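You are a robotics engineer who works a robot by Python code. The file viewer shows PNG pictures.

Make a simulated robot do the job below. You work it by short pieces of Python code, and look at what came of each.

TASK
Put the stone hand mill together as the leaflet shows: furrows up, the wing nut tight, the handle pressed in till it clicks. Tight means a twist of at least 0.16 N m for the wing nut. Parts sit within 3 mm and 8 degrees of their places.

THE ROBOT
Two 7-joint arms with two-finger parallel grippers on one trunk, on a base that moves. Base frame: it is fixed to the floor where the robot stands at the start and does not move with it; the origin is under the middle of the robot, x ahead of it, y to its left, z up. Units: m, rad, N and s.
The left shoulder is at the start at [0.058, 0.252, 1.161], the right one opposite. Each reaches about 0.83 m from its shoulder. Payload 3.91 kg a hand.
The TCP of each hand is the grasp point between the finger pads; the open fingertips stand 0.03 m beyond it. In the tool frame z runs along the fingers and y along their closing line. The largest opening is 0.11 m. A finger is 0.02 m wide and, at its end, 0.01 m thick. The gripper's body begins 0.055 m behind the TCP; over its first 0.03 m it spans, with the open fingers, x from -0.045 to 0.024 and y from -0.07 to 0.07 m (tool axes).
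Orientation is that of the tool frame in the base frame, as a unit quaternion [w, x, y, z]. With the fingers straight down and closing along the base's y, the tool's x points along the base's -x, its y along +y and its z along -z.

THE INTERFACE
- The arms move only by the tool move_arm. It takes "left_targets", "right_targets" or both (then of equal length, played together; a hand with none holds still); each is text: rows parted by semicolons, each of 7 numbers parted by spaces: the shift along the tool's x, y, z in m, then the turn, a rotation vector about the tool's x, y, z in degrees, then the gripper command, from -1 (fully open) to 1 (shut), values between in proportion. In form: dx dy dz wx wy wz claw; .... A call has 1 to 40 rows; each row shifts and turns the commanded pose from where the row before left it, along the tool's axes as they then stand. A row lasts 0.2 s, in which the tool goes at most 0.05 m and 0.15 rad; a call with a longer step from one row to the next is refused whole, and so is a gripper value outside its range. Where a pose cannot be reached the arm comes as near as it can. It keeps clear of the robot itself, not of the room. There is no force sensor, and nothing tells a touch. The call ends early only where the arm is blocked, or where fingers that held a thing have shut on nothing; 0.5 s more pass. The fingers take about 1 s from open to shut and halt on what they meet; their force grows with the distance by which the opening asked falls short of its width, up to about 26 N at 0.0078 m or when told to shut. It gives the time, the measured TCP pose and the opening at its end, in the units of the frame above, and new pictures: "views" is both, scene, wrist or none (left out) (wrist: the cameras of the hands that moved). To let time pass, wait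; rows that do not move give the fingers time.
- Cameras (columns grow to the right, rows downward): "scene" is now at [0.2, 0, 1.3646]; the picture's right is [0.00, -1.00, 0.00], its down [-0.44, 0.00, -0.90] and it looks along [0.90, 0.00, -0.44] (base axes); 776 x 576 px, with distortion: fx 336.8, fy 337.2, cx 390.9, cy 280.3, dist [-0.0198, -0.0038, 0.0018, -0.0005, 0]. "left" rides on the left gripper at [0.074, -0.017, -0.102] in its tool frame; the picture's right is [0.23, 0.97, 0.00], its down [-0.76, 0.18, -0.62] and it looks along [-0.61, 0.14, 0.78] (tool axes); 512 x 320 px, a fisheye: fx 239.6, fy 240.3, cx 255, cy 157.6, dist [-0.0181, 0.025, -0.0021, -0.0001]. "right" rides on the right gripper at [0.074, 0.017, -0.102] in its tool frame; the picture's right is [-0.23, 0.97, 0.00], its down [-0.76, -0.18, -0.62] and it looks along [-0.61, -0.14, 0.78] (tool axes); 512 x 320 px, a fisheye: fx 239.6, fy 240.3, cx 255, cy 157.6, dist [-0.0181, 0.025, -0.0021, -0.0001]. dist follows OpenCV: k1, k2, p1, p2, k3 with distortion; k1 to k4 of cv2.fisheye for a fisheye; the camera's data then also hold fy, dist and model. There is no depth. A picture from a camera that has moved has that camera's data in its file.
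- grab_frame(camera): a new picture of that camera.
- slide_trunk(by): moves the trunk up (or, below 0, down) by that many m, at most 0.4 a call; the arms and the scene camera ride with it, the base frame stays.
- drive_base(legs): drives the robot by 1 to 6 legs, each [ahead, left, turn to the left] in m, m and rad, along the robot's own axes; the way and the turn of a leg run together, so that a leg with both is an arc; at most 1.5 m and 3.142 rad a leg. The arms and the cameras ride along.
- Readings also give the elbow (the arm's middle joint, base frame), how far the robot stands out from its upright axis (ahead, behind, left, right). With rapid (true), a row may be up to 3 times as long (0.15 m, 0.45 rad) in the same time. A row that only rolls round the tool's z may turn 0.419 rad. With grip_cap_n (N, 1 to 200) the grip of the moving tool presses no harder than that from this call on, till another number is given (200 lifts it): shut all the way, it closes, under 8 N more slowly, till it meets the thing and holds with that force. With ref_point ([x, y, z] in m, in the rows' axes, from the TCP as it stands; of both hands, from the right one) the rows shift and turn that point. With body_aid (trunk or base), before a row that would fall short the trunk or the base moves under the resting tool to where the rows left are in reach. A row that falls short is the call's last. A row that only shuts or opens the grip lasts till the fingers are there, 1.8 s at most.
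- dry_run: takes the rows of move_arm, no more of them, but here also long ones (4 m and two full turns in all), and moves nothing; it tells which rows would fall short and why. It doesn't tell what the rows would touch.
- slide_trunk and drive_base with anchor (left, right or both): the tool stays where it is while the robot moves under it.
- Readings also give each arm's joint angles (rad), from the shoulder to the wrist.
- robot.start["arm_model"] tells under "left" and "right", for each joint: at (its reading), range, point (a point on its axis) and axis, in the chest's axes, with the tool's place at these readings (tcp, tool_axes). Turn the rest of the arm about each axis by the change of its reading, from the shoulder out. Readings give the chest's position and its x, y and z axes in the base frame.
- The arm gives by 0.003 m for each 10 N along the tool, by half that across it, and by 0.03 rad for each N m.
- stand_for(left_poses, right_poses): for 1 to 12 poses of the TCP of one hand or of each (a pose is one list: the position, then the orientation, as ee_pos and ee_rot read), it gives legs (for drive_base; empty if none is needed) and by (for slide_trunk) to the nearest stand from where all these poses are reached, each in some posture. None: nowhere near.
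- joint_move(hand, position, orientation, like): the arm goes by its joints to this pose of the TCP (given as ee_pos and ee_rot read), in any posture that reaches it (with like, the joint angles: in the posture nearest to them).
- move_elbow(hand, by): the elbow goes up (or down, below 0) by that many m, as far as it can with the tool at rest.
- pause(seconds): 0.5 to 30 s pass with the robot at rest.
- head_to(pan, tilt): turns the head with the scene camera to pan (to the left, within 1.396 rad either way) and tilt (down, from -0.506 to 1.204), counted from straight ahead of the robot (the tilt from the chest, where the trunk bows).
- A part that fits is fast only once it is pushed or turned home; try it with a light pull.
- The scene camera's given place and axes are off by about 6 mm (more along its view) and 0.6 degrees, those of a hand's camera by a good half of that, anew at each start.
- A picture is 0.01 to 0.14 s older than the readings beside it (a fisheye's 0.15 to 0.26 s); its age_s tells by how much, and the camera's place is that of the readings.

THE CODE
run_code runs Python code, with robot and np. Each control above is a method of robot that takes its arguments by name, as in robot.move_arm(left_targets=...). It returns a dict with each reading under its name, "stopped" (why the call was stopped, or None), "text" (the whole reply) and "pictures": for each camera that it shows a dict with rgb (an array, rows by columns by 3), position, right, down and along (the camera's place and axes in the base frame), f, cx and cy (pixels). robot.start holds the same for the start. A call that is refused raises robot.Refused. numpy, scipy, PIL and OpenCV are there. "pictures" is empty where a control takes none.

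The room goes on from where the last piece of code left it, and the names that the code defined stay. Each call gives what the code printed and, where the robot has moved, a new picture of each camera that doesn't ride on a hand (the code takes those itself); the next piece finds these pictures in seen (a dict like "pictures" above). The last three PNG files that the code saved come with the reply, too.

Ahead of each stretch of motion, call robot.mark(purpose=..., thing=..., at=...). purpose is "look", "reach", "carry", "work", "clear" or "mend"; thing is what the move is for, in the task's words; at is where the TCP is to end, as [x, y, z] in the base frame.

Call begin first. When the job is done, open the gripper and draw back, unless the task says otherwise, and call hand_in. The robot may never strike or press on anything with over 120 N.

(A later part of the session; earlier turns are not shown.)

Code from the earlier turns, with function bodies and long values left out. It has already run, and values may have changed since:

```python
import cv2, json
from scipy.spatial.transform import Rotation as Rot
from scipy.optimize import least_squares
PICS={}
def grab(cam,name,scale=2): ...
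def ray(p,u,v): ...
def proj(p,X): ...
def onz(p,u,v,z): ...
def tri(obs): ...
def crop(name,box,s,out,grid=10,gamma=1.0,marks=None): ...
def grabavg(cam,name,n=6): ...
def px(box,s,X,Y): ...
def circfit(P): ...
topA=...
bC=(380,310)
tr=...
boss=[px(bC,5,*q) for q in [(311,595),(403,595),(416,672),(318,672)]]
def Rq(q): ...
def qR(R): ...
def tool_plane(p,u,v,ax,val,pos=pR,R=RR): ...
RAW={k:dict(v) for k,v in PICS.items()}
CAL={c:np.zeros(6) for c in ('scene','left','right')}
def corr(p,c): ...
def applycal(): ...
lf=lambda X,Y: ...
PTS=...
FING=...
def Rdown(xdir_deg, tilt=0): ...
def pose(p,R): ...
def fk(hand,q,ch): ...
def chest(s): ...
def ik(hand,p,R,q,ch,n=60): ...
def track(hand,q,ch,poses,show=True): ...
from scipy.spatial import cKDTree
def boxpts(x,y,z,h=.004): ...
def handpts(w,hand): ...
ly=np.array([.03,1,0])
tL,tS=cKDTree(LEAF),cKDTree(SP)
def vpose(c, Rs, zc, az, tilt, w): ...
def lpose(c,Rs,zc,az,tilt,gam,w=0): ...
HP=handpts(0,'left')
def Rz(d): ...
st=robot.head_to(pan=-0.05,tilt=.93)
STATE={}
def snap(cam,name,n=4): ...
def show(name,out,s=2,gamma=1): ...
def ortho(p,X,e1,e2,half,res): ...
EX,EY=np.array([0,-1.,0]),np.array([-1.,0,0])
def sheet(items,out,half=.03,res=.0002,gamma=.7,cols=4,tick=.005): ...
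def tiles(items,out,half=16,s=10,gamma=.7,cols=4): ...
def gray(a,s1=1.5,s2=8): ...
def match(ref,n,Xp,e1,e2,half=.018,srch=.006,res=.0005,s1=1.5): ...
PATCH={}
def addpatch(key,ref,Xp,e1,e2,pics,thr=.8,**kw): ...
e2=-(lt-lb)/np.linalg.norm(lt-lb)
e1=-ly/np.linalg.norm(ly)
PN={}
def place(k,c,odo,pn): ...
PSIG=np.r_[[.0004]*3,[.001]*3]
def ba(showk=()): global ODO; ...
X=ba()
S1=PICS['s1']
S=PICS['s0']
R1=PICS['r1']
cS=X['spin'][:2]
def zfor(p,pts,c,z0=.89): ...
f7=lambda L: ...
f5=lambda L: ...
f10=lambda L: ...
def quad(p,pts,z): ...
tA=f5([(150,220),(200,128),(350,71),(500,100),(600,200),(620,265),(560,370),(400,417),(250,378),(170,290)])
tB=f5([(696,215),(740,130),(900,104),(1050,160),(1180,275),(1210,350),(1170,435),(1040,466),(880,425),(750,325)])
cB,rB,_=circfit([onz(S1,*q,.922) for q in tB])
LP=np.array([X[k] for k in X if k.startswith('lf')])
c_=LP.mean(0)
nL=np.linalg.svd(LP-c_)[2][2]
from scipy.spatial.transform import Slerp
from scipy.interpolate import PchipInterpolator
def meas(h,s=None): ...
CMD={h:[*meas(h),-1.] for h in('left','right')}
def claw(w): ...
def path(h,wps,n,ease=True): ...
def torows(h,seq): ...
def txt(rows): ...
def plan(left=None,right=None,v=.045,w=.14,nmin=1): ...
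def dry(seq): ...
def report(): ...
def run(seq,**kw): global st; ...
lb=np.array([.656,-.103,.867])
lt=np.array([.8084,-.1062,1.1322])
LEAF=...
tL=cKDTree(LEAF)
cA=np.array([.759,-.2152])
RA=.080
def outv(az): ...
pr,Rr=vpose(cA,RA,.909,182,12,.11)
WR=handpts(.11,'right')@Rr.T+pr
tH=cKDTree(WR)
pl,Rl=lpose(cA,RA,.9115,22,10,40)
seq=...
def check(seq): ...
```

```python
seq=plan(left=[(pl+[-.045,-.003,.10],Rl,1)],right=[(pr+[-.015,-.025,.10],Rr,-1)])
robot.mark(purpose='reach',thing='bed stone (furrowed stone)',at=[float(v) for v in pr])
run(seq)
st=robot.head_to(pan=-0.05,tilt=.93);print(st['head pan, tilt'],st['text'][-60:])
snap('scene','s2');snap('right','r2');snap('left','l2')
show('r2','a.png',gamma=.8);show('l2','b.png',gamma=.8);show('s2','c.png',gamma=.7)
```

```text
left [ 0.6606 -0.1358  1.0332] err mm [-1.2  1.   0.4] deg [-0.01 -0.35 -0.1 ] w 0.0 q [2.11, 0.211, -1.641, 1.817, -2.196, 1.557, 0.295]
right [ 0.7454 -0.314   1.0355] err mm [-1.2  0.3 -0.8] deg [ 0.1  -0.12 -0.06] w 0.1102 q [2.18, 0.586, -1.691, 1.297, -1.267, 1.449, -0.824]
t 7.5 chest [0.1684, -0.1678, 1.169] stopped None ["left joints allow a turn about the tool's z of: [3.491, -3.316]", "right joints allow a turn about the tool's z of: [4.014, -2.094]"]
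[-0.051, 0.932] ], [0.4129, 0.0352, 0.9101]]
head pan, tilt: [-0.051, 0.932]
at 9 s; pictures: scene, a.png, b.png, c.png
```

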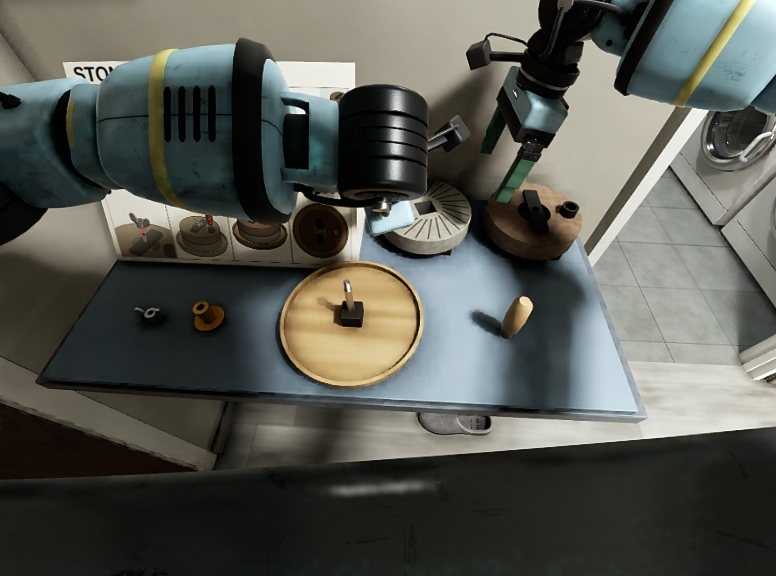

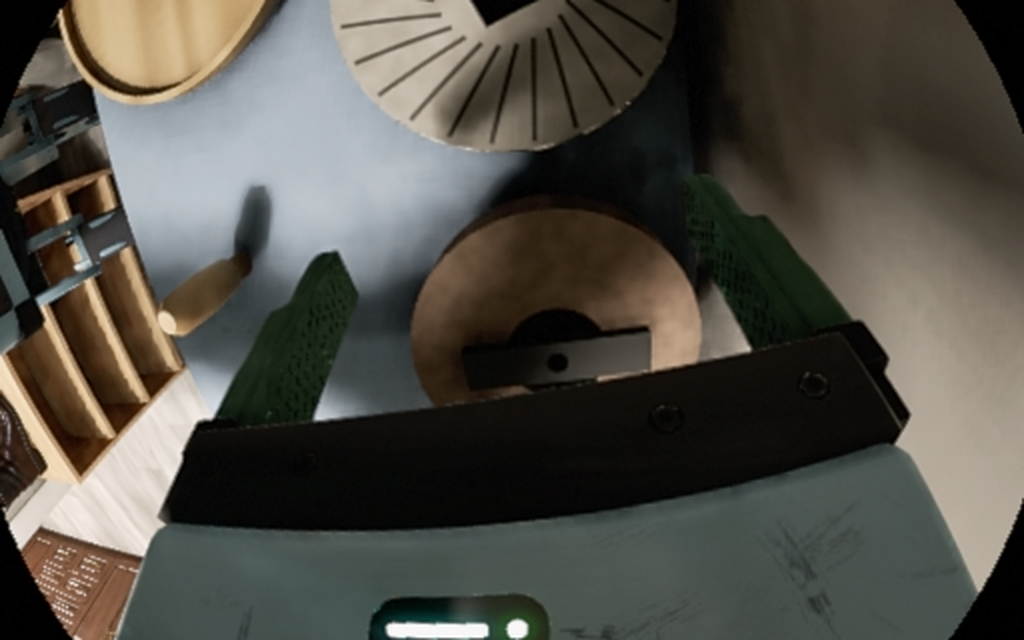

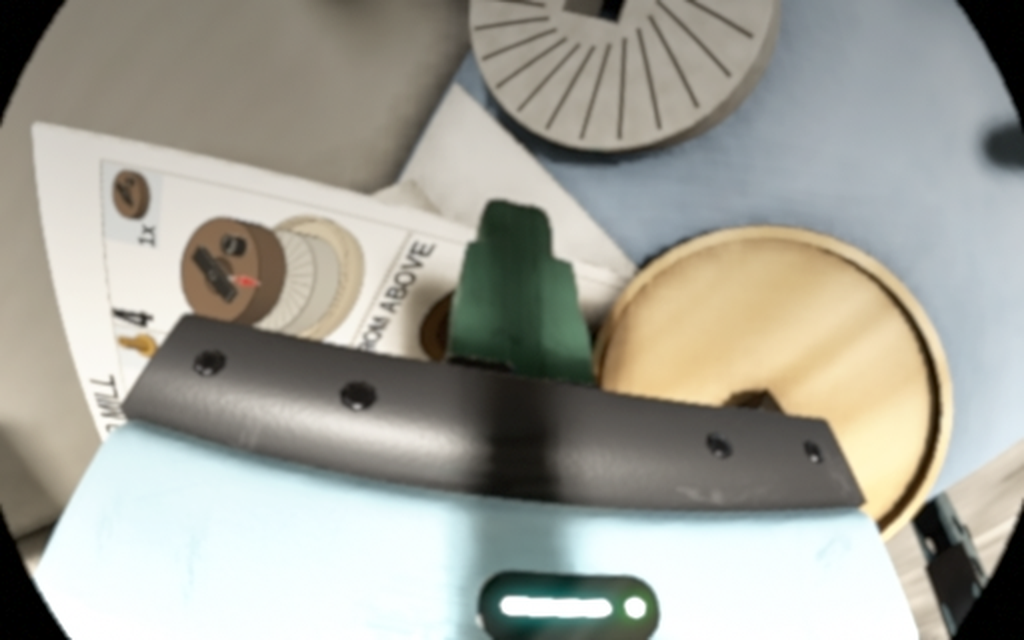

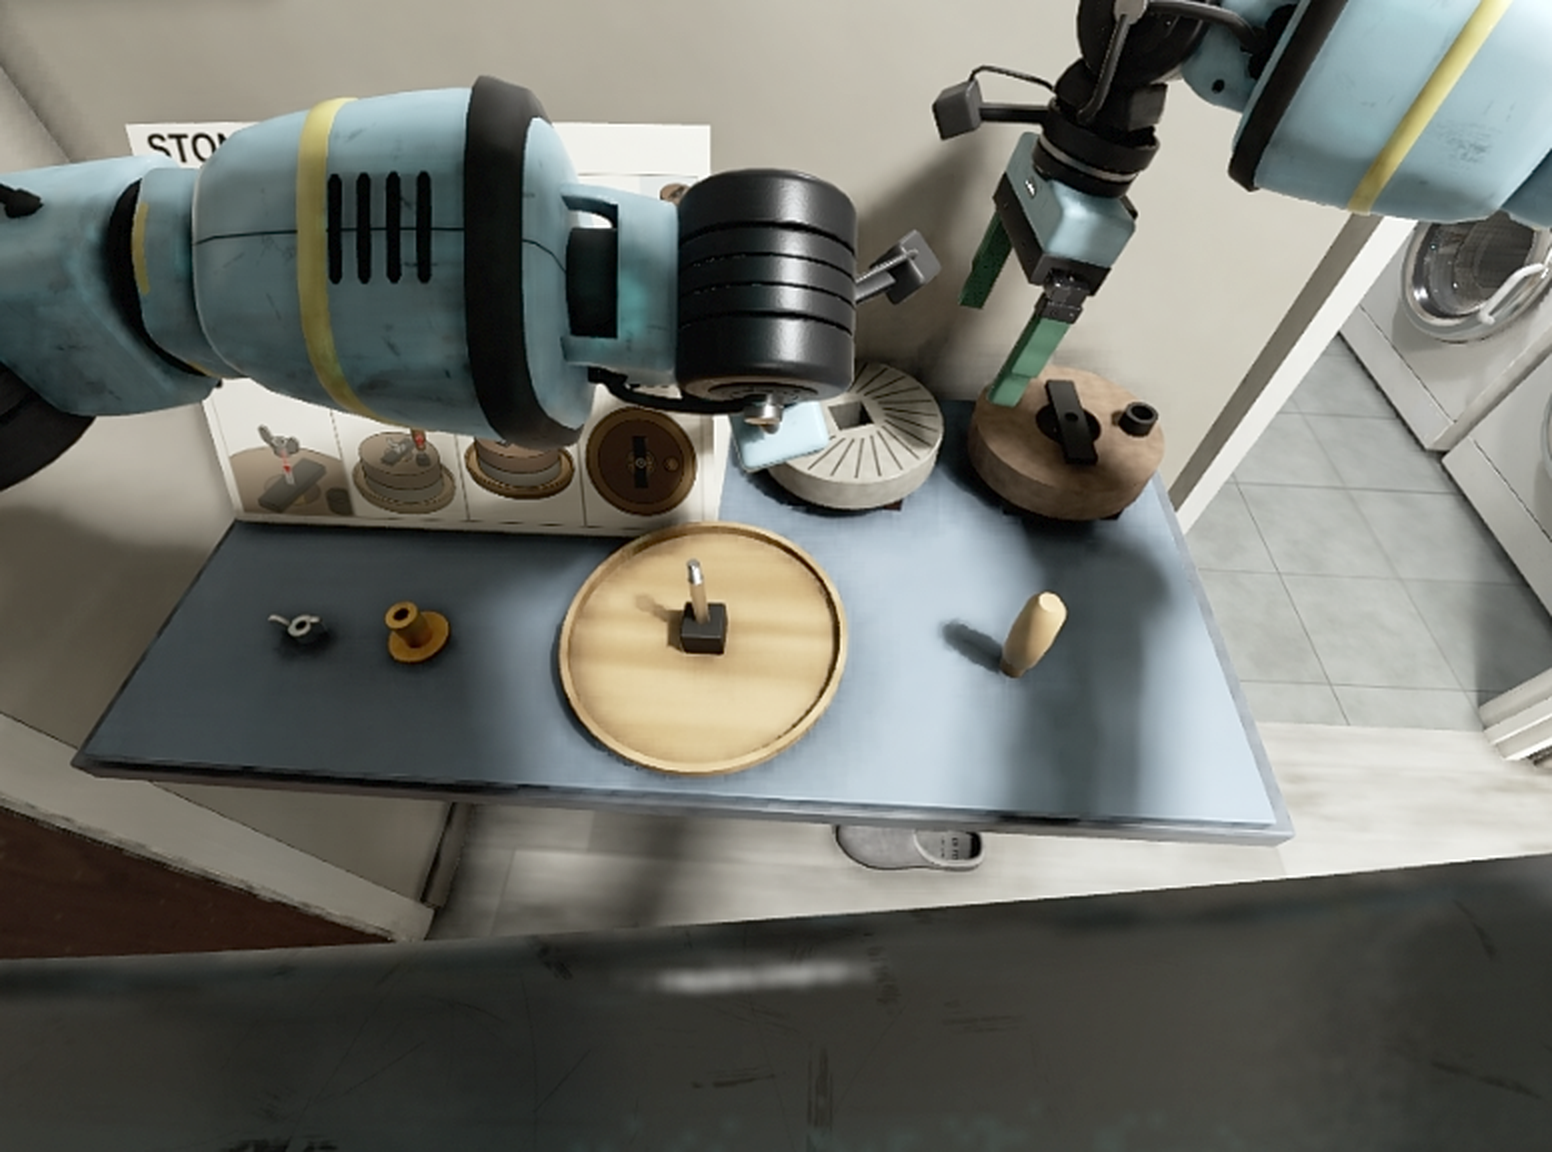

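```python
def inview(n,Xp,e1,e2,half):
    uv=proj(PICS[n],[Xp+a*half*e1+b*half*e2 for a in(-1,1) for b in(-1,1)]);h,w=PICS[n]['rgb'].shape[:2]
    ok=(uv>=0).all() and (uv[:,0]<w).all() and (uv[:,1]<h).all()
    return ok
def extend(pics,keys=None,thr=.8):
    added=[]
    for k,(ref,a,b,kw) in PATCH.items():
        if keys and not k.startswith(keys):continue
        if k not in PTS:continue
        u,v=[o[1:] for o in PTS[k] if o[0]==ref][0];o,d=ray(PICS[ref],u,v);nn=np.cross(a,b);Xp=o+d*((X[k]-o)@nn)/(d@nn)
        for n in pics:
            if n in [o[0] for o in PTS[k]] or not inview(n,Xp,a,b,kw.get('half',.018)):continue
            s,uv=match(ref,n,Xp,a,b,**kw)
            if s>thr:PTS[k].append((n,*uv));added.append((k,n,round(float(s),2)))
    print(added)
extend(['s2','r2','l2'])
for i,(r_,a) in enumerate([(.07,a) for a in range(15,360,30)]+[(.03,a) for a in range(0,360,60)]):
    Xp=np.r_[cA+r_*np.array([np.cos(np.radians(a)),np.sin(np.radians(a))]),.922]
    addpatch('Ab%d'%i,'s1',Xp,EX,EY,[n for n in['s0','r1','s2','r2','l2'] if inview(n,Xp,EX,EY,.014)],thr=.8,half=.015,s1=2.5)
for i,s in enumerate([.45,.62,.75,.85]):
    addpatch('lfe%d'%i,'s1',lb+(lt-lb)*s+ly*.04,e1,e2,['s0','r1','l2','s2'],s1=2.5)
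print({k:[o[0] for o in v] for k,v in PTS.items() if k.startswith(('Ab','lfe'))})
g2=tiles([('s2',X[k]) for k in('spin','handle','bush','nut','barhole')]+[('r2',X[k]) for k in('handle','barhole')],'a.png',gamma=.6)
```

```text
[('lf0_0', 's2', 0.81), ('lf0_6', 's2', 0.96), ('lf1_7', 's2', 0.99), ('A0', 's2', 0.86), ('A6', 's2', 0.87), ('A6', 'r2', 0.88)]
{'Ab0': ['s1', 's0', 'r1'], 'Ab3': ['s1', 's0', 'l2'], 'Ab10': ['s1', 's0', 'r1', 's2', 'r2'], 'Ab11': ['s1', 's0', 'r1'], 'Ab12': ['s1', 's0', 'r1'], 'Ab13': ['s1', 's0', 'r1'], 'Ab14': ['s1', 's0', 'r1', 'l2'], 'Ab15': ['s1', 's0', 'r1', 's2'], 'Ab16': ['s1', 's0', 'r1', 's2'], 'Ab17': ['s1', 's0', 'r1', 's2'], 'lfe0': ['s1', 's0', 'l2'], 'lfe1': ['s1', 's0', 'l2'], 'lfe2': ['s1', 's0', 'l2'], 'lfe3': ['s1', 's0', 'l2']}
at 9 s; pictures: a.png
```

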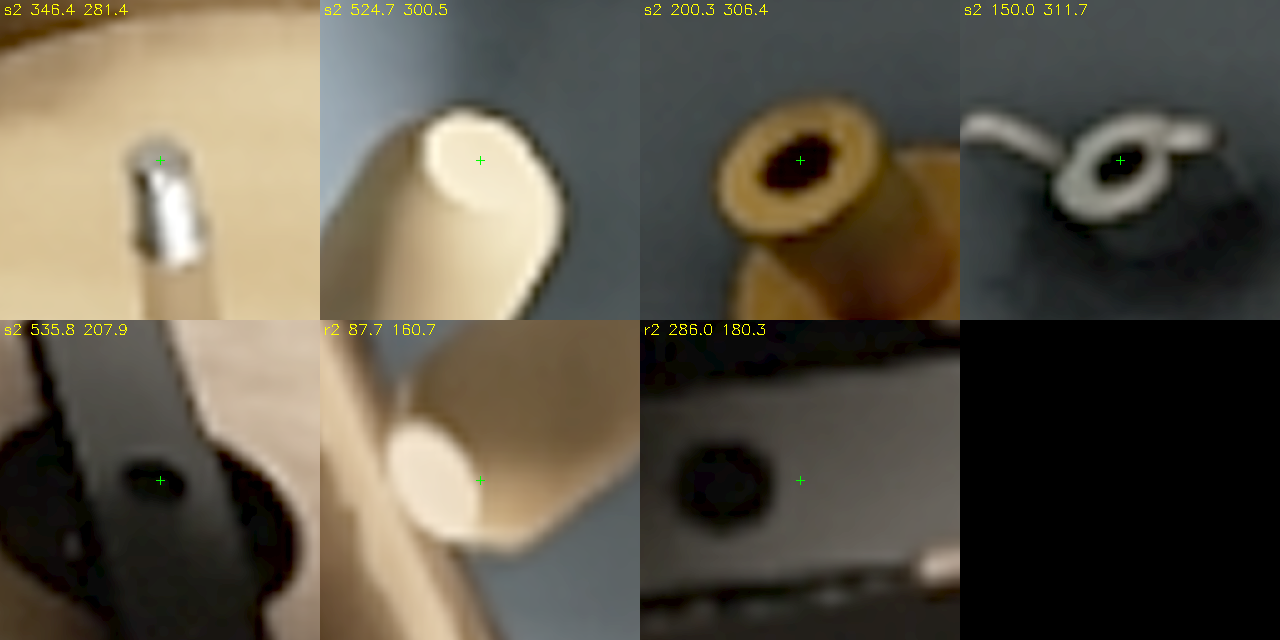

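```python
PTS['spin'].append(g2(0,158,156));PTS['handle']+=[g2(1,480,161),g2(5,434,481)];PTS['bush'].append(g2(2,799,164));PTS['nut'].append(g2(3,1119,165));PTS['barhole']+=[g2(4,155,481),g2(6,724,485)]
for k in('A6','Ab10'):PTS[k]=[o for o in PTS[k] if o[0]!='r2']
X=ba()
print({k:(v/PSIG).round(1) for k,v in PN.items()})
sheet([(n,np.r_[X['A0']]) for n in('s1','r2','l2')],'b.png',half=.1,res=.0004,cols=3,tick=.01)
for n in('r1','r2','l1','l2'):
    h=RAW[n]['cam'];p,R=meas(h,STATE[n]);print(n,R.T@(RAW[n]['position']-p),R.T@RAW[n]['along'],R.T@RAW[n]['right'])
```

```text
scene [ 3.7  3.1 -2.4] [-0.13  0.52  0.65] sd [1.  1.  0.8]
left [1.6 4.6 1.9] [-0.24  0.07 -0.15] sd [0.6 0.7 1. ]
right [-1.9  1.9  4.1] [-0.2   0.18 -0.  ] sd [0.5 0.6 1. ]
g [-0.0004  0.0008 -0.0008] odo [ 0.0007 -0.0007 -0.0003] rms 0.46161462980119394
spin [ 0.5552 -0.1019  0.9796] [0.7 0.6 1.4] [0.4, 0.8, 0.5, 0.1, 0.2, 0.5]
handle [ 0.5424 -0.3293  0.9626] [0.6 0.4 1.1] [0.1, 0.1, 0.5, 0.4, 0.2, 0.1]
batten [ 0.6956 -0.2595  0.8739] [3.7 1.7 4. ] [0.1, 0.2]
bush [0.5576 0.1189 0.9083] [1.  1.2 1.8] [0.2, 0.2, 0.1, 0.1, 0.0, 0.0]
nut [0.5602 0.2086 0.8858] [1.1 1.5 2. ] [0.1, 0.2, 0.1, 0.1, 0.2, 0.0]
barhole [ 0.7484 -0.4008  0.9371] [0.6 0.7 1.3] [0.3, 0.1, 0.6, 0.1, 0.1]
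A0 [ 0.7545 -0.2146  0.929 ] [1.5 0.5 1.8] [0.1, 0.3, 0.2, 0.1]
A1 [ 0.8156 -0.2146  0.929 ] [1.8 0.6 2. ] [0.0, 0.0, 0.0]
A3 [ 0.7251 -0.1619  0.9275] [1.3 0.6 1.8] [0.0, 0.1, 0.1]
A6 [ 0.7855 -0.2675  0.9286] [1.7 0.6 1.9] [0.1, 0.1, 0.1, 0.2]
B1 [ 0.7087 -0.4027  0.9327] [1.5 1.  2. ] [0.2, 0.0, 0.2]
Ab0 [ 0.8226 -0.1956  0.9286] [1.8 0.6 2. ] [0.1, 0.1, 0.1]
Ab3 [ 0.7372 -0.146   0.929 ] [1.1 0.5 1.7] [0.4, 0.1, 0.2]
Ab10 [ 0.8045 -0.2625  0.9286] [1.8 0.6 1.9] [0.0, 0.1, 0.0, 0.1]
Ab11 [ 0.8219 -0.2314  0.9292] [1.9 0.6 2. ] [0.0, 0.0, 0.1]
Ab12 [ 0.7842 -0.2135  0.9293] [1.6 0.6 1.9] [0.1, 0.0, 0.1]
Ab13 [ 0.7699 -0.1879  0.9289] [1.5 0.6 1.9] [0.1, 0.1, 0.2]
Ab14 [ 0.7408 -0.1881  0.9285] [1.1 0.5 1.8] [0.1, 0.1, 0.1, 0.1]
Ab15 [ 0.7251 -0.2135  0.9292] [1.3 0.5 1.7] [0.1, 0.2, 0.1, 0.2]
Ab16 [ 0.7405 -0.2391  0.9287] [1.4 0.5 1.8] [0.1, 0.2, 0.1, 0.0]
Ab17 [ 0.7693 -0.2391  0.9293] [1.6 0.5 1.8] [0.1, 0.1, 0.1, 0.2]
{'l0': array([-0.2, -0.2, -0. ,  0.3, -0.3,  0. ]), 'l1': array([ 0.1,  0.5, -0.1, -0.5,  0.3, -0.1]), 'r0': array([ 0.2,  0.1,  0.1,  0.4, -0.7, -1.1]), 'r1': array([ 1.4,  0.4, -0.2, -0.7,  1.5,  1.2]), 's0': array([ 0. ,  0.1,  0. , -0.5,  0.4,  0.1]), 's1': array([ 0.7,  0.7, -0.1, -0.4,  0.4,  0.1]), 'l2': array([ 0.7,  0.2, -0.4, -0. ,  0.3,  0.2]), 'r2': array([ 0.7, -0.1,  0.2,  0. ,  0.5,  0. ]), 's2': array([ 0. ,  0.1, -0.4,  0.3, -0.2,  0.1])}
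r1 [ 0.0747  0.0179 -0.1001] [-0.6066 -0.1426  0.7821] [-0.2279  0.9737  0.0007]
r2 [ 0.0739  0.0175 -0.1021] [-0.6081 -0.143   0.7809] [-0.2284  0.9736  0.0004]
l1 [ 0.075  -0.0185 -0.0999] [-0.6068  0.1405  0.7823] [0.2258 0.9741 0.0002]
l2 [ 0.0753 -0.0191 -0.1002] [-0.6037  0.1415  0.7845] [0.2306 0.973  0.002 ]
at 9 s; pictures: b.png
```

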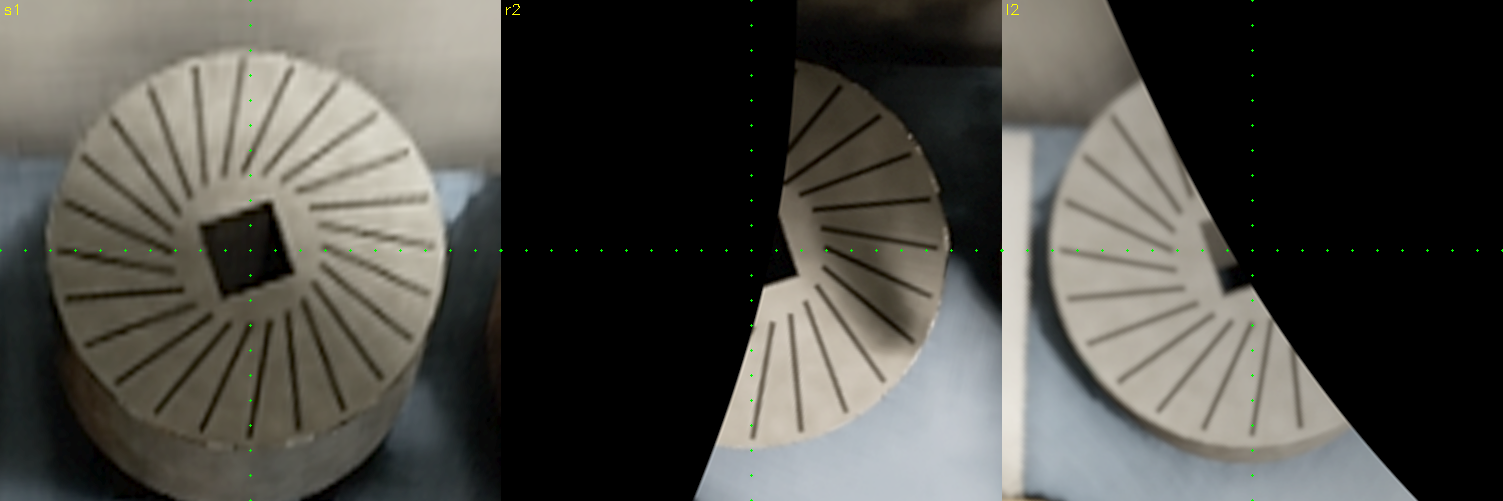

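```python
def nominal(h):
    s=-1 if h=='left' else 1
    al=np.array([-.6068,-s*.1418,.7821]);ri=np.array([-s*.2277,.9737,0]);al/=np.linalg.norm(al);ri-=al*(ri@al);ri/=np.linalg.norm(ri)
    return np.array([.074,s*.0173,-.1017]),np.c_[ri,np.cross(al,ri),al]
def toolfromcam(n):
    p=RAW[n];t,M=nominal(p['cam']);U,_,Vt=np.linalg.svd(np.c_[p['right'],p['down'],p['along']]);R=U@Vt@M.T
    return p['position']-R@t,R
FING=[(f[0],*toolfromcam(f[0]),*f[3:]) if f[0]!='s0' else f for f in FING]
PSIG=np.r_[[.0008]*3,[.0015]*3]
def gray(a,s1=1.5,s2=8):
    g=np.log(a.astype(np.float32).mean(2)+15);d=cv2.GaussianBlur(g,(0,0),s1)-cv2.GaussianBlur(g,(0,0),s2)
    return d
for i,(r_,a) in enumerate([(.069,a) for a in range(0,360,15)]+[(.03,a) for a in range(15,360,30)]):
    Xp=np.r_[X['A0'][:2]+r_*np.array([np.cos(np.radians(a)),np.sin(np.radians(a))]),.929]
    L=[n for n in['r2','l2'] if inview(n,Xp,EX,EY,.0115)]
    if L:addpatch('Ac%d'%i,L[0],Xp,EX,EY,['s1','r1']+L[1:],thr=.8,half=.0085,srch=.003,s1=2.2)
print({k:[o[0] for o in v] for k,v in PTS.items() if k.startswith('Ac')})
X=ba()
```

```text
{'Ac7': ['l2', 's1', 'r1'], 'Ac10': ['l2', 's1', 'r1'], 'Ac11': ['l2', 's1', 'r1'], 'Ac20': ['r2', 's1', 'r1'], 'Ac21': ['r2', 's1', 'r1'], 'Ac22': ['r2', 's1', 'r1'], 'Ac27': ['l2', 's1', 'r1'], 'Ac28': ['l2', 's1', 'r1'], 'Ac31': ['r2', 's1', 'r1'], 'Ac32': ['r2', 's1', 'r1'], 'Ac33': ['r2', 's1', 'r1']}
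scene [ 2.6  3.  -2.3] [-0.12  0.62  0.57] sd [1.1 1.1 1.1]
left [0.  3.9 2.6] [-0.25  0.22 -0.13] sd [0.6 0.8 1.1]
right [0.6 1.5 3. ] [-0.24 -0.03 -0.07] sd [0.5 0.7 1.1]
g [-0.0004  0.0007 -0.0011] odo [ 0.0009 -0.0006  0.    ] rms 0.42033937362072177
spin [ 0.5554 -0.1015  0.9795] [0.8 0.7 1.5] [0.4, 0.6, 0.5, 0.2, 0.2, 0.4]
handle [ 0.5427 -0.3291  0.9626] [0.7 0.6 1.4] [0.1, 0.1, 0.4, 0.3, 0.2, 0.1]
batten [ 0.6974 -0.2602  0.8723] [3.8 1.8 4.2] [0.1, 0.2]
bush [0.5584 0.1195 0.907 ] [1.1 1.3 1.9] [0.2, 0.1, 0.1, 0.1, 0.0, 0.0]
nut [0.5612 0.2095 0.884 ] [1.2 1.7 2.1] [0.1, 0.2, 0.1, 0.0, 0.1, 0.0]
barhole [ 0.7503 -0.4015  0.936 ] [0.9 0.8 1.5] [0.2, 0.1, 0.7, 0.1, 0.2]
A0 [ 0.7555 -0.2146  0.9284] [1.5 0.6 2. ] [0.1, 0.3, 0.2, 0.1]
A1 [ 0.817  -0.2147  0.9283] [1.8 0.7 2.1] [0.0, 0.0, 0.0]
A3 [ 0.7259 -0.1618  0.9269] [1.3 0.7 1.9] [0.0, 0.1, 0.0]
A6 [ 0.7867 -0.2677  0.928 ] [1.7 0.7 2. ] [0.1, 0.1, 0.1, 0.2]
B1 [ 0.7098 -0.4033  0.9322] [1.6 1.1 2.2] [0.2, 0.1, 0.1]
Ab0 [ 0.824  -0.1956  0.9278] [1.9 0.7 2.1] [0.0, 0.2, 0.1]
Ab3 [ 0.7376 -0.1458  0.9287] [1.1 0.7 1.8] [0.4, 0.2, 0.1]
Ab10 [ 0.8059 -0.2627  0.9278] [1.8 0.7 2.1] [0.0, 0.1, 0.1, 0.1]
Ab11 [ 0.8233 -0.2314  0.9284] [1.9 0.7 2.1] [0.0, 0.0, 0.0]
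Ab12 [ 0.7854 -0.2135  0.9286] [1.6 0.7 2. ] [0.1, 0.0, 0.1]
Ab13 [ 0.771  -0.1878  0.9282] [1.6 0.7 2. ] [0.0, 0.1, 0.1]
Ab14 [ 0.7412 -0.1879  0.9283] [1.1 0.6 1.8] [0.1, 0.1, 0.1, 0.0]
Ab15 [ 0.7259 -0.2134  0.9287] [1.3 0.6 1.9] [0.1, 0.2, 0.1, 0.1]
Ab16 [ 0.7414 -0.2391  0.9282] [1.4 0.6 1.9] [0.1, 0.2, 0.1, 0.0]
Ab17 [ 0.7704 -0.2392  0.9287] [1.6 0.7 2. ] [0.1, 0.1, 0.1, 0.2]
Ac7 [ 0.7373 -0.1477  0.9283] [1.3 0.7 2.1] [0.1, 0.0, 0.2]
Ac10 [ 0.6958 -0.1797  0.9271] [1.  0.6 1.9] [0.1, 0.1, 0.3]
Ac11 [ 0.6882 -0.1965  0.9284] [1.  0.6 1.9] [0.2, 0.1, 0.7]
Ac20 [ 0.7912 -0.2737  0.9278] [0.9 0.6 1.7] [0.2, 0.2, 0.1]
Ac21 [ 0.8056 -0.2627  0.9278] [1.  0.6 1.8] [0.1, 0.1, 0.1]
Ac22 [ 0.8167 -0.2483  0.9277] [1.1 0.7 1.9] [0.1, 0.1, 0.3]
Ac27 [ 0.747  -0.1856  0.9288] [1.5 0.6 2.3] [0.1, 0.3, 0.2]
Ac28 [ 0.7337 -0.1932  0.9285] [1.3 0.6 2.2] [0.1, 0.1, 0.2]
Ac31 [ 0.735  -0.2351  0.9279] [0.8 0.6 1.5] [0.1, 0.2, 0.2]
Ac32 [ 0.7486 -0.2429  0.9283] [0.8 0.6 1.6] [0.1, 0.0, 0.1]
Ac33 [ 0.7643 -0.2429  0.9284] [0.9 0.6 1.6] [0.0, 0.1, 0.1]
at 9 s; pictures: none, as the robot has not moved
```

```python
S1=PICS['s1'];S=PICS['s0'];cS=X['spin'][:2];zA=.9283
print(circfit([onz(S1,*q,zA) for q in tA]),circfit([onz(S,*q,zA) for q in topA]))
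quad(S1,f5([(325,201),(407,184),(441,249),(356,268)]),zA)
from scipy.ndimage import map_coordinates,gaussian_filter1d
def rimedge(n,c,z,r,angs,sr=.003):
    g=np.log(PICS[n]['rgb'].astype(float)+10);out=[]
    for a in np.radians(angs):
        rr=np.linspace(r-sr,r+sr,61);P=np.c_[c[0]+rr*np.cos(a),c[1]+rr*np.sin(a),rr*0+z];uv=proj(PICS[n],P)
        if uv.min()<1:continue
        d=sum(gaussian_filter1d(map_coordinates(g[...,k],uv.T[::-1],order=1),3,order=1)**2 for k in range(3));i=d[5:-5].argmax()+5;out.append(P[i])
    return np.array(out)
def rcirc(P,r=None):
    s=least_squares(lambda x:np.linalg.norm(P[:,:2]-x[:2],axis=1)-(r or x[2]),np.r_[circfit(P)[0],circfit(P)[1]],loss='cauchy',f_scale=.0003);return s.x,np.median(np.abs(s.fun))
cA=np.array([.7558,-.2136])
Er=rimedge('r2',cA,zA,.079,np.arange(190,340,3));El=rimedge('l2',cA,zA,.079,np.arange(45,130,3))
print(rcirc(Er),rcirc(El),rcirc(np.r_[Er,El]))
print('A bottom',zfor(S1,f5([(200,410),(300,472),(410,490),(500,475),(570,425)]),cA))
print('rim outer',zfor(S,tr,cS),'boss foot',[onz(S1,*f7([(660,710)])[0],z) for z in(.885,.89)])
quad(S1,f7([(602,460),(762,475),(740,648),(572,630)]),.913)
print('wall line',onz(S1,*f5([(130,141)])[0],.872),onz(S1,*f5([(660,173)])[0],.872))
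LP=np.array([X[k] for k in X if k.startswith('lf')]);c_=LP.mean(0);nL=np.linalg.svd(LP-c_)[2][2];E=[]
for uv in[(379,261),(371.5,440)]:
    o,d=ray(S1,*uv);E.append(o+d*((c_-o)@nL)/(d@nL))
print(E)
lt=E[0];lb=E[1]+(E[1]-E[0])*(.872-E[1][2])/(E[1][2]-E[0][2])
LEAF=np.array([lb+(lt-lb)*s+ly*t+np.array([.866,0,-.5])*k for s in np.linspace(0,1,100) for t in np.arange(0,.42,.003) for k in (0,.004)]);tL=cKDTree(LEAF)
SP=np.array([[*cS,z] for z in np.arange(.88,.981,.002)]);tS=cKDTree(SP)
pR2,RR2=meas('right')
crop('s2',(455,0,615,215),5,'a.png',gamma=.6,marks=[handpts(.11,'right')[::5]@RR2.T+pR2],grid=0)
crop('s2',(455,0,615,215),5,'b.png',gamma=.6,grid=0)
```

```text
(array([ 0.7565, -0.2133]), np.float64(0.079658958697198), np.float64(0.0012130267985319275)) (array([ 0.7554, -0.2131]), np.float64(0.07998822318441486), np.float64(0.0004687767666745611))
[ 0.7559 -0.2133  0.9283] [0.031  0.0314 0.0309 0.0316] [ -71.0217 -162.9629  109.3153   17.2076]
(array([ 0.7564, -0.2139,  0.0792]), np.float64(0.0003853219481149972)) (array([ 0.7552, -0.2123,  0.0796]), np.float64(0.00013128065578854597)) (array([ 0.7561, -0.2125,  0.0799]), np.float64(0.00037606755259492197))
A bottom (array([0.8946, 0.0792]), np.float64(0.000675254940174899))
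rim outer (array([0.8984, 0.103 ]), np.float64(0.0012586253295130733)) boss foot [array([ 0.5426, -0.1006,  0.885 ]), array([ 0.5403, -0.1012,  0.89  ])]
[ 0.5552 -0.1018  0.913 ] [0.0297 0.0292 0.0295 0.029 ] [-91.3601 178.9826  88.2772  -0.5278]
wall line [ 0.8528 -0.1192  0.872 ] [ 0.8475 -0.3347  0.872 ]
[array([ 0.8052, -0.1053,  1.1363]), array([ 0.6662, -0.1024,  0.8938])]
at 9 s; pictures: a.png, b.png
```

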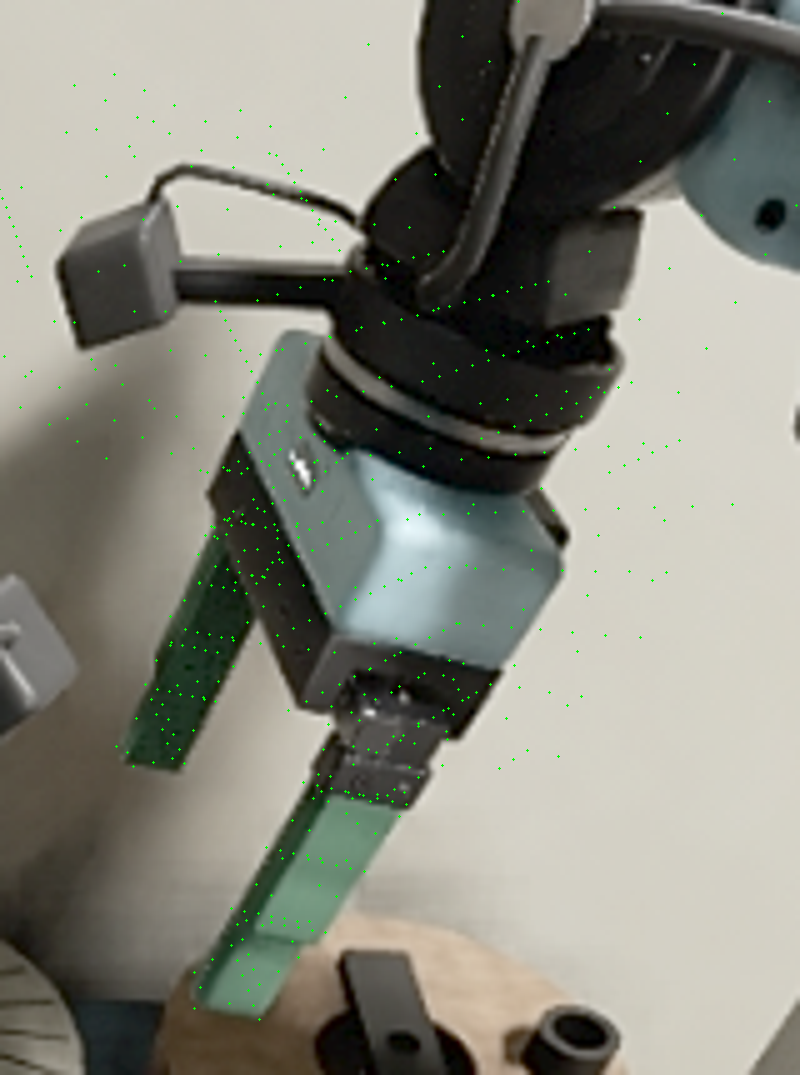

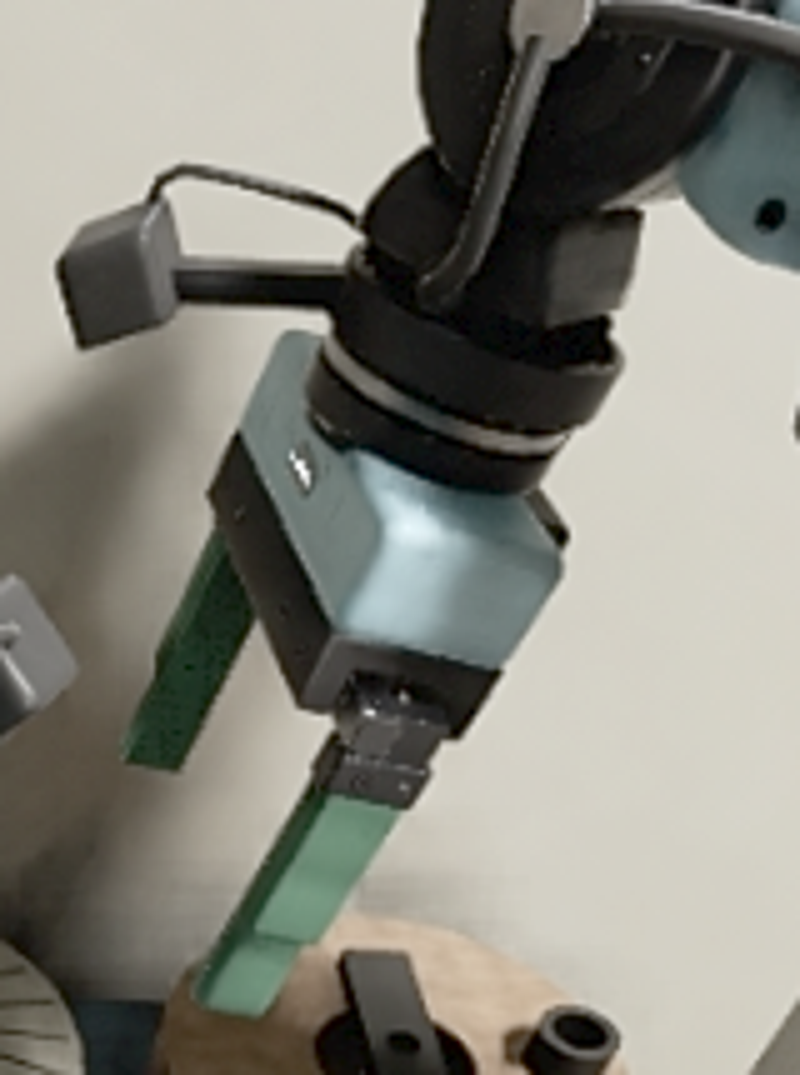

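```python
cA=np.array([.756,-.2132]);RA=.0797
for h in CMD:
    p,R=meas(h);CMD[h][0]=(CMD[h][0]+p)/2;CMD[h][1]=Rot.from_rotvec(Rot.from_matrix(R@CMD[h][1].T).as_rotvec()/2).as_matrix()@CMD[h][1]
pr,Rr=vpose(cA,RA,.916,182,12,.111);pl,Rl=lpose(cA,RA,.9175,22,10,40)
seq=plan(left=[(pl+.006*outv(22)+[-.008,-.002,.03],Rl,1),(pl+.005*outv(22),Rl,1)],right=[(pr+.010*outv(182)+[0,0,.03],Rr,-1),(pr+.007*outv(182),Rr,-1)],v=.025)
check(seq)
run(seq)
snap('scene','s3');snap('right','r3');snap('left','l3')
show('r3','a.png',gamma=.7);show('l3','b.png',gamma=.8);crop('s3',(250,60,610,330),4,'c.png',gamma=.6,grid=0)
```

```text
0 ('l', 41, 43, 0.694, 0.997) ('r', 116, 230, 0.82, 0.998) 60
1 ('l', 30, 36, 0.702, 0.985) ('r', 111, 228, 0.824, 0.987) 57
2 ('l', 15, 31, 0.711, 0.967) ('r', 106, 225, 0.828, 0.968) 52
3 ('l', 11, 25, 0.719, 0.948) ('r', 102, 224, 0.831, 0.95) 46
4 ('l', 11, 18, 0.726, 0.929) ('r', 100, 222, 0.831, 0.931) 40
5 ('l', 11, 13, 0.73, 0.915) ('r', 99, 221, 0.831, 0.918) 36
6 ('l', 11, 11, 0.731, 0.908) ('r', 99, 219, 0.831, 0.912) 34
left [ 0.7029 -0.1295  0.9391] err mm [ 0.8 -2.1  0.3] deg [ 0.18 -0.04 -0.05] w 0.0 q [1.955, 0.194, -1.751, 1.649, -2.361, 1.384, 0.271]
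right [ 0.7573 -0.2953  0.942 ] err mm [-1.5 -1.9 -1.3] deg [ 0.1  -0.12 -0.06] w 0.1102 q [2.025, 0.518, -1.719, 1.225, -1.346, 1.307, -0.848]
t 10.6 chest [0.1684, -0.1679, 1.169] stopped None ["left joints allow a turn about the tool's z of: [3.665, -3.142]", "right joints allow a turn about the tool's z of: [4.014, -2.094]"]
at 11 s; pictures: scene, a.png, b.png, c.png
```

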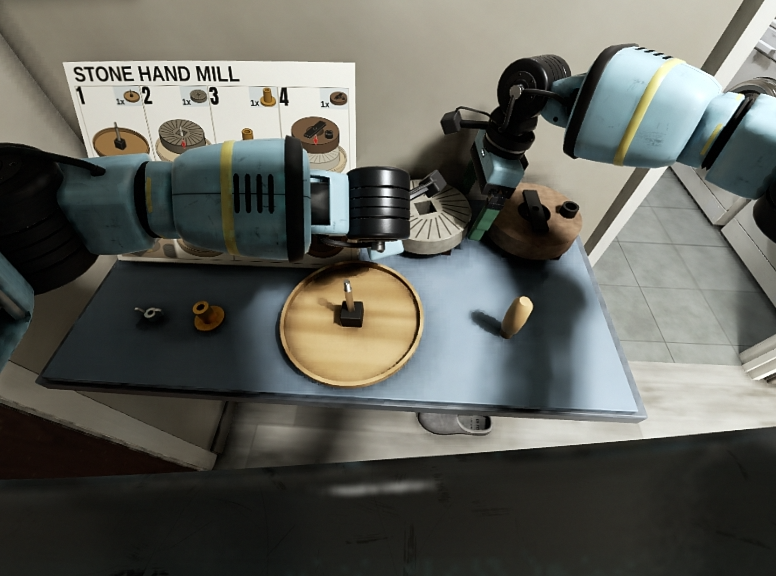

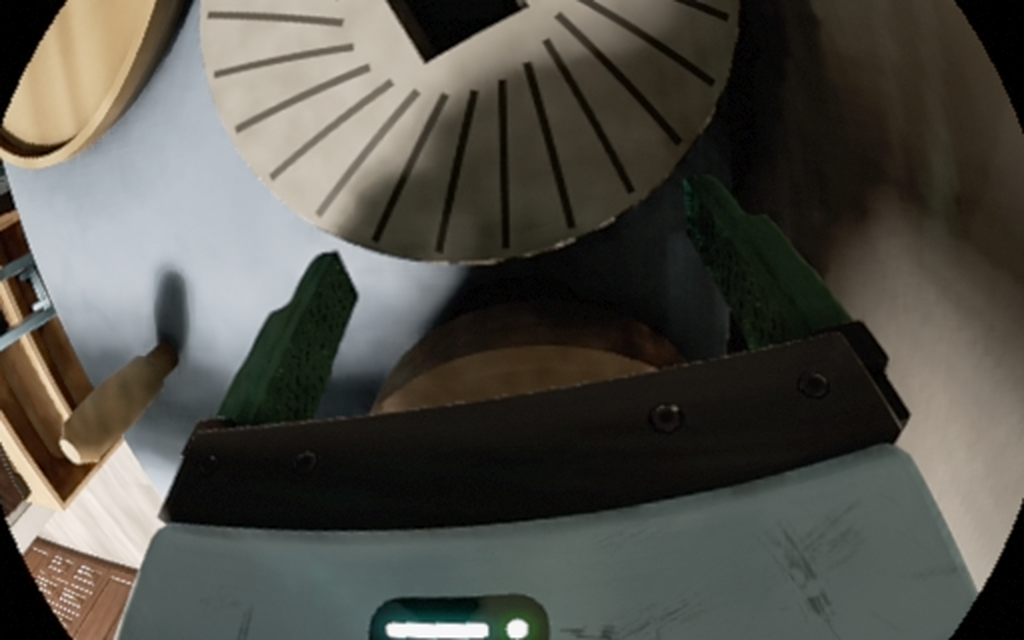

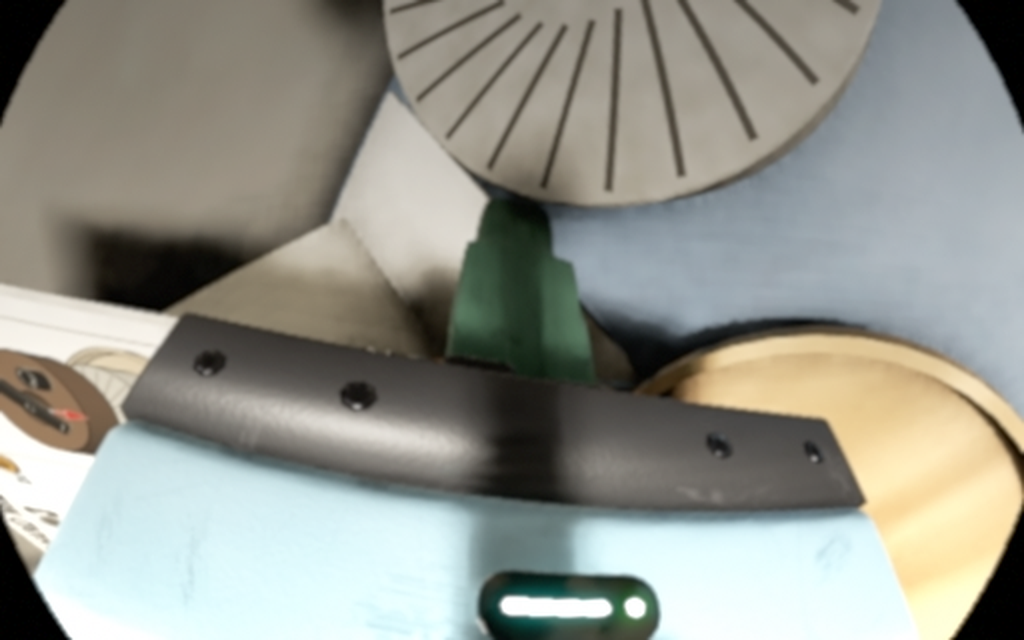

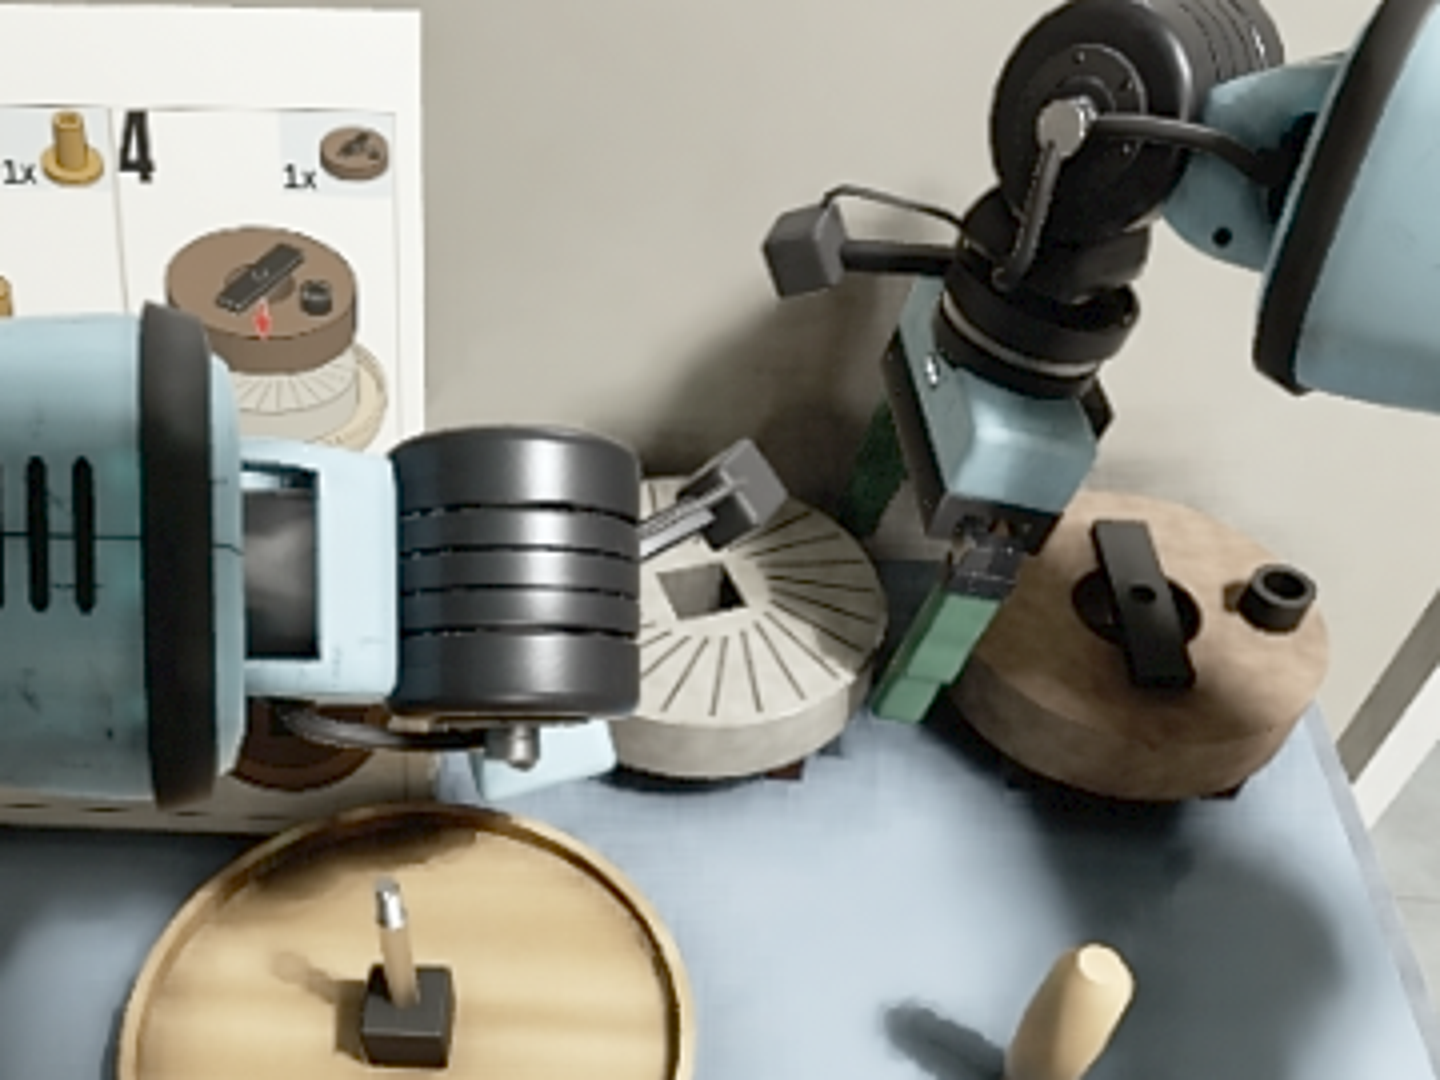

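```python
def samp(p,P,g):
    uv=proj(p,P.reshape(-1,3));h,w=g.shape
    ok=(uv[:,0]>=.5)&(uv[:,1]>=.5)&(uv[:,0]<w-1.5)&(uv[:,1]<h-1.5)
    return map_coordinates(g,uv.T[::-1],order=1).reshape(P.shape[:-1]),ok.all()
def furmodel(m):
    ri,ro,t0,dl=m;t=np.radians(t0+15*np.arange(24))
    return np.c_[ri*np.cos(t),ri*np.sin(t),0*t],np.c_[ro*np.cos(t+np.radians(dl)),ro*np.sin(t+np.radians(dl)),0*t]
def furends(p,c,R,m,sr=.002,ks=range(24)):
    g=np.log(p['rgb'].astype(float).mean(2)+10);I,O=furmodel(m);out=[]
    for k in ks:
        a=c+R@I[k];b=c+R@O[k];L=np.linalg.norm(b-a);e=(b-a)/L;nn=np.cross(R[:,2],e);o=np.linspace(-sr-.001,sr+.001,61)
        for end,(P0,sg) in enumerate(((a,1),(b,-1))):
            ss=np.linspace(.004,.014,15);v,ok=samp(p,P0+sg*ss[:,None,None]*e+o[None,:,None]*nn,g)
            if not ok:continue
            v=gaussian_filter1d(v.mean(0),5,order=2,mode='nearest');i=v[8:-8].argmax()+8
            if v[i]<.002:continue
            ss=np.linspace(-.003,.004,71);Q=P0+o[i]*nn+sg*ss[:,None]*e
            v,ok=samp(p,Q[:,None]+np.array([-.002,0,.002])[None,:,None]*nn,g)
            if not ok:continue
            v=np.exp(v);v=1-v[:,1]/((v[:,0]+v[:,2])/2);d=gaussian_filter1d(v,5,order=1,mode='nearest');j=d[5:-5].argmax()+5
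            if v[-10:].mean()<.12 or j in(5,65):continue
            out.append((k,end,proj(p,Q[j])[0]))
    return out
# pattern from the scene view, by search
g=np.log(PICS['s1']['rgb'].astype(float).mean(2)+10);best=[]
for t0 in np.arange(0,15,1.):
    for dl in np.arange(-30,-10,1.):
        I,O=furmodel((.029,.075,t0,dl));P=np.r_[cA,zA]+(I[:,None]+(O-I)[:,None]*np.linspace(.1,.9,12)[None,:,None])@Rz(18).T
        best.append((samp(PICS['s1'],P,g)[0].mean(),t0,dl))
FM=np.array([.029,.075,*min(best)[1:]]);print(FM)
def stonefit(views,c,R,fitm=False,flat=False,iters=2,ks=range(24)):
    global FM
    for it in range(iters):
        obs=[(p,furends(p,c,R,FM,ks=ks)) for p in views]
        def f(x):
            I,O=furmodel(FM+np.r_[x[6:8],x[8:10]*1000] if fitm else FM);Rn=Rot.from_rotvec(x[3:6]*10).as_matrix()@R;r=[x[6:]*1e-3]
            if fitm:r.append(x[3:6]*1e6);r.append(x[2:3]*1e6)
            if flat:r.append(x[3:5]*1e6)
            for p,ob in obs:
                if ob:r.append((proj(p,np.array([(I,O)[e][k] for k,e,_ in ob])@Rn.T+c+x[:3])-np.array([u for _,_,u in ob])).ravel())
            return np.concatenate(r)
        s=least_squares(f,np.zeros(10),loss='cauchy',f_scale=.4,x_scale=.001)
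        c=c+s.x[:3];R=Rot.from_rotvec(s.x[3:6]*10).as_matrix()@R
        if fitm:FM=FM+np.r_[s.x[6:8],s.x[8:10]*1000]
    return c,R,[len(o) for _,o in obs],float(np.median(np.abs(s.fun[4:])).round(2))
def rv(R): return np.degrees(Rot.from_matrix(R).as_rotvec()).round(2)
def eul(R): return Rot.from_matrix(R).as_euler('zxy',degrees=True).round(2)
o=stonefit([PICS[n] for n in('s1','r2','l2')],np.r_[cA,zA],Rz(18),fitm=True);print(o[0],o[2:],FM)
def intool(n):
    p=dict(RAW[n]);t,M=nominal(p['cam']);p['position']=t;p['right'],p['down'],p['along']=M.T;return corr(p,CAL[p['cam']])
for n in('r2','l2','r3','l3'):
    for flat in(False,True):
        o=stonefit([PICS[n]],np.r_[cA,zA],Rz(18),flat=flat,iters=3);print(n,o[0],eul(o[1]),o[2:])
    if n[1]=='3':
        h=RAW[n]['cam'];p,R=toolfromcam(n);print(' tool by camera',p,'cmd',CMD[h][0],'meas',meas(h)[0])
        E=rimedge(n,o[0][:2],o[0][2],.0795,np.arange(190,340,3) if h=='right' else np.arange(70,135,2));print(' R',np.median(np.linalg.norm(E[:,:2]-o[0][:2],axis=1)))
        for y in ((.0555,-.0555) if h=='right' else (0,)):
            q=p+R@[.01,y,.03]-o[0];print('  tip rel',q,np.hypot(*q[:2]))
```

```text
[  0.029   0.075   1.    -18.   ]
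[ 0.7564 -0.2129  0.9283] ([39, 20, 18], 0.15) [  0.0301   0.0758  -0.1926 -16.9274]
r2 [ 0.7563 -0.213   0.928 ] [18.03 -1.38  0.36] ([20], 0.07)
r2 [ 0.7563 -0.213   0.929 ] [18. -0. -0.] ([20], 0.09)
l2 [ 0.7571 -0.2126  0.9271] [18.42  0.71 -0.12] ([18], 0.09)
l2 [ 0.7569 -0.2127  0.9278] [18.32  0.   -0.  ] ([18], 0.1)
r3 [ 0.7562 -0.2135  0.9257] [18.03 -0.51  0.27] ([23], 0.13)
r3 [ 0.7563 -0.2135  0.9261] [17.99 -0.    0.  ] ([23], 0.19)
 tool by camera [ 0.7579 -0.2956  0.9435] cmd [ 0.7588 -0.2934  0.9433] meas [ 0.7573 -0.2953  0.942 ]
 R 0.07904999999999998
  tip rel [ 0.0566 -0.0641 -0.0098] 0.08550688509430446
  tip rel [-0.0543 -0.0679 -0.0099] 0.08697253205429308
l3 [ 0.7574 -0.2138  0.9248] [18.11  0.41  0.27] ([13], 0.09)
l3 [ 0.7573 -0.2138  0.9252] [18.07  0.    0.  ] ([13], 0.12)
 tool by camera [ 0.7037 -0.1296  0.9403] cmd [ 0.7021 -0.1274  0.9388] meas [ 0.7029 -0.1295  0.9391]
 R 0.07960000000000002
  tip rel [-0.0314  0.0769 -0.0061] 0.08310677408471176
at 11 s; pictures: none, as the robot has not moved
```

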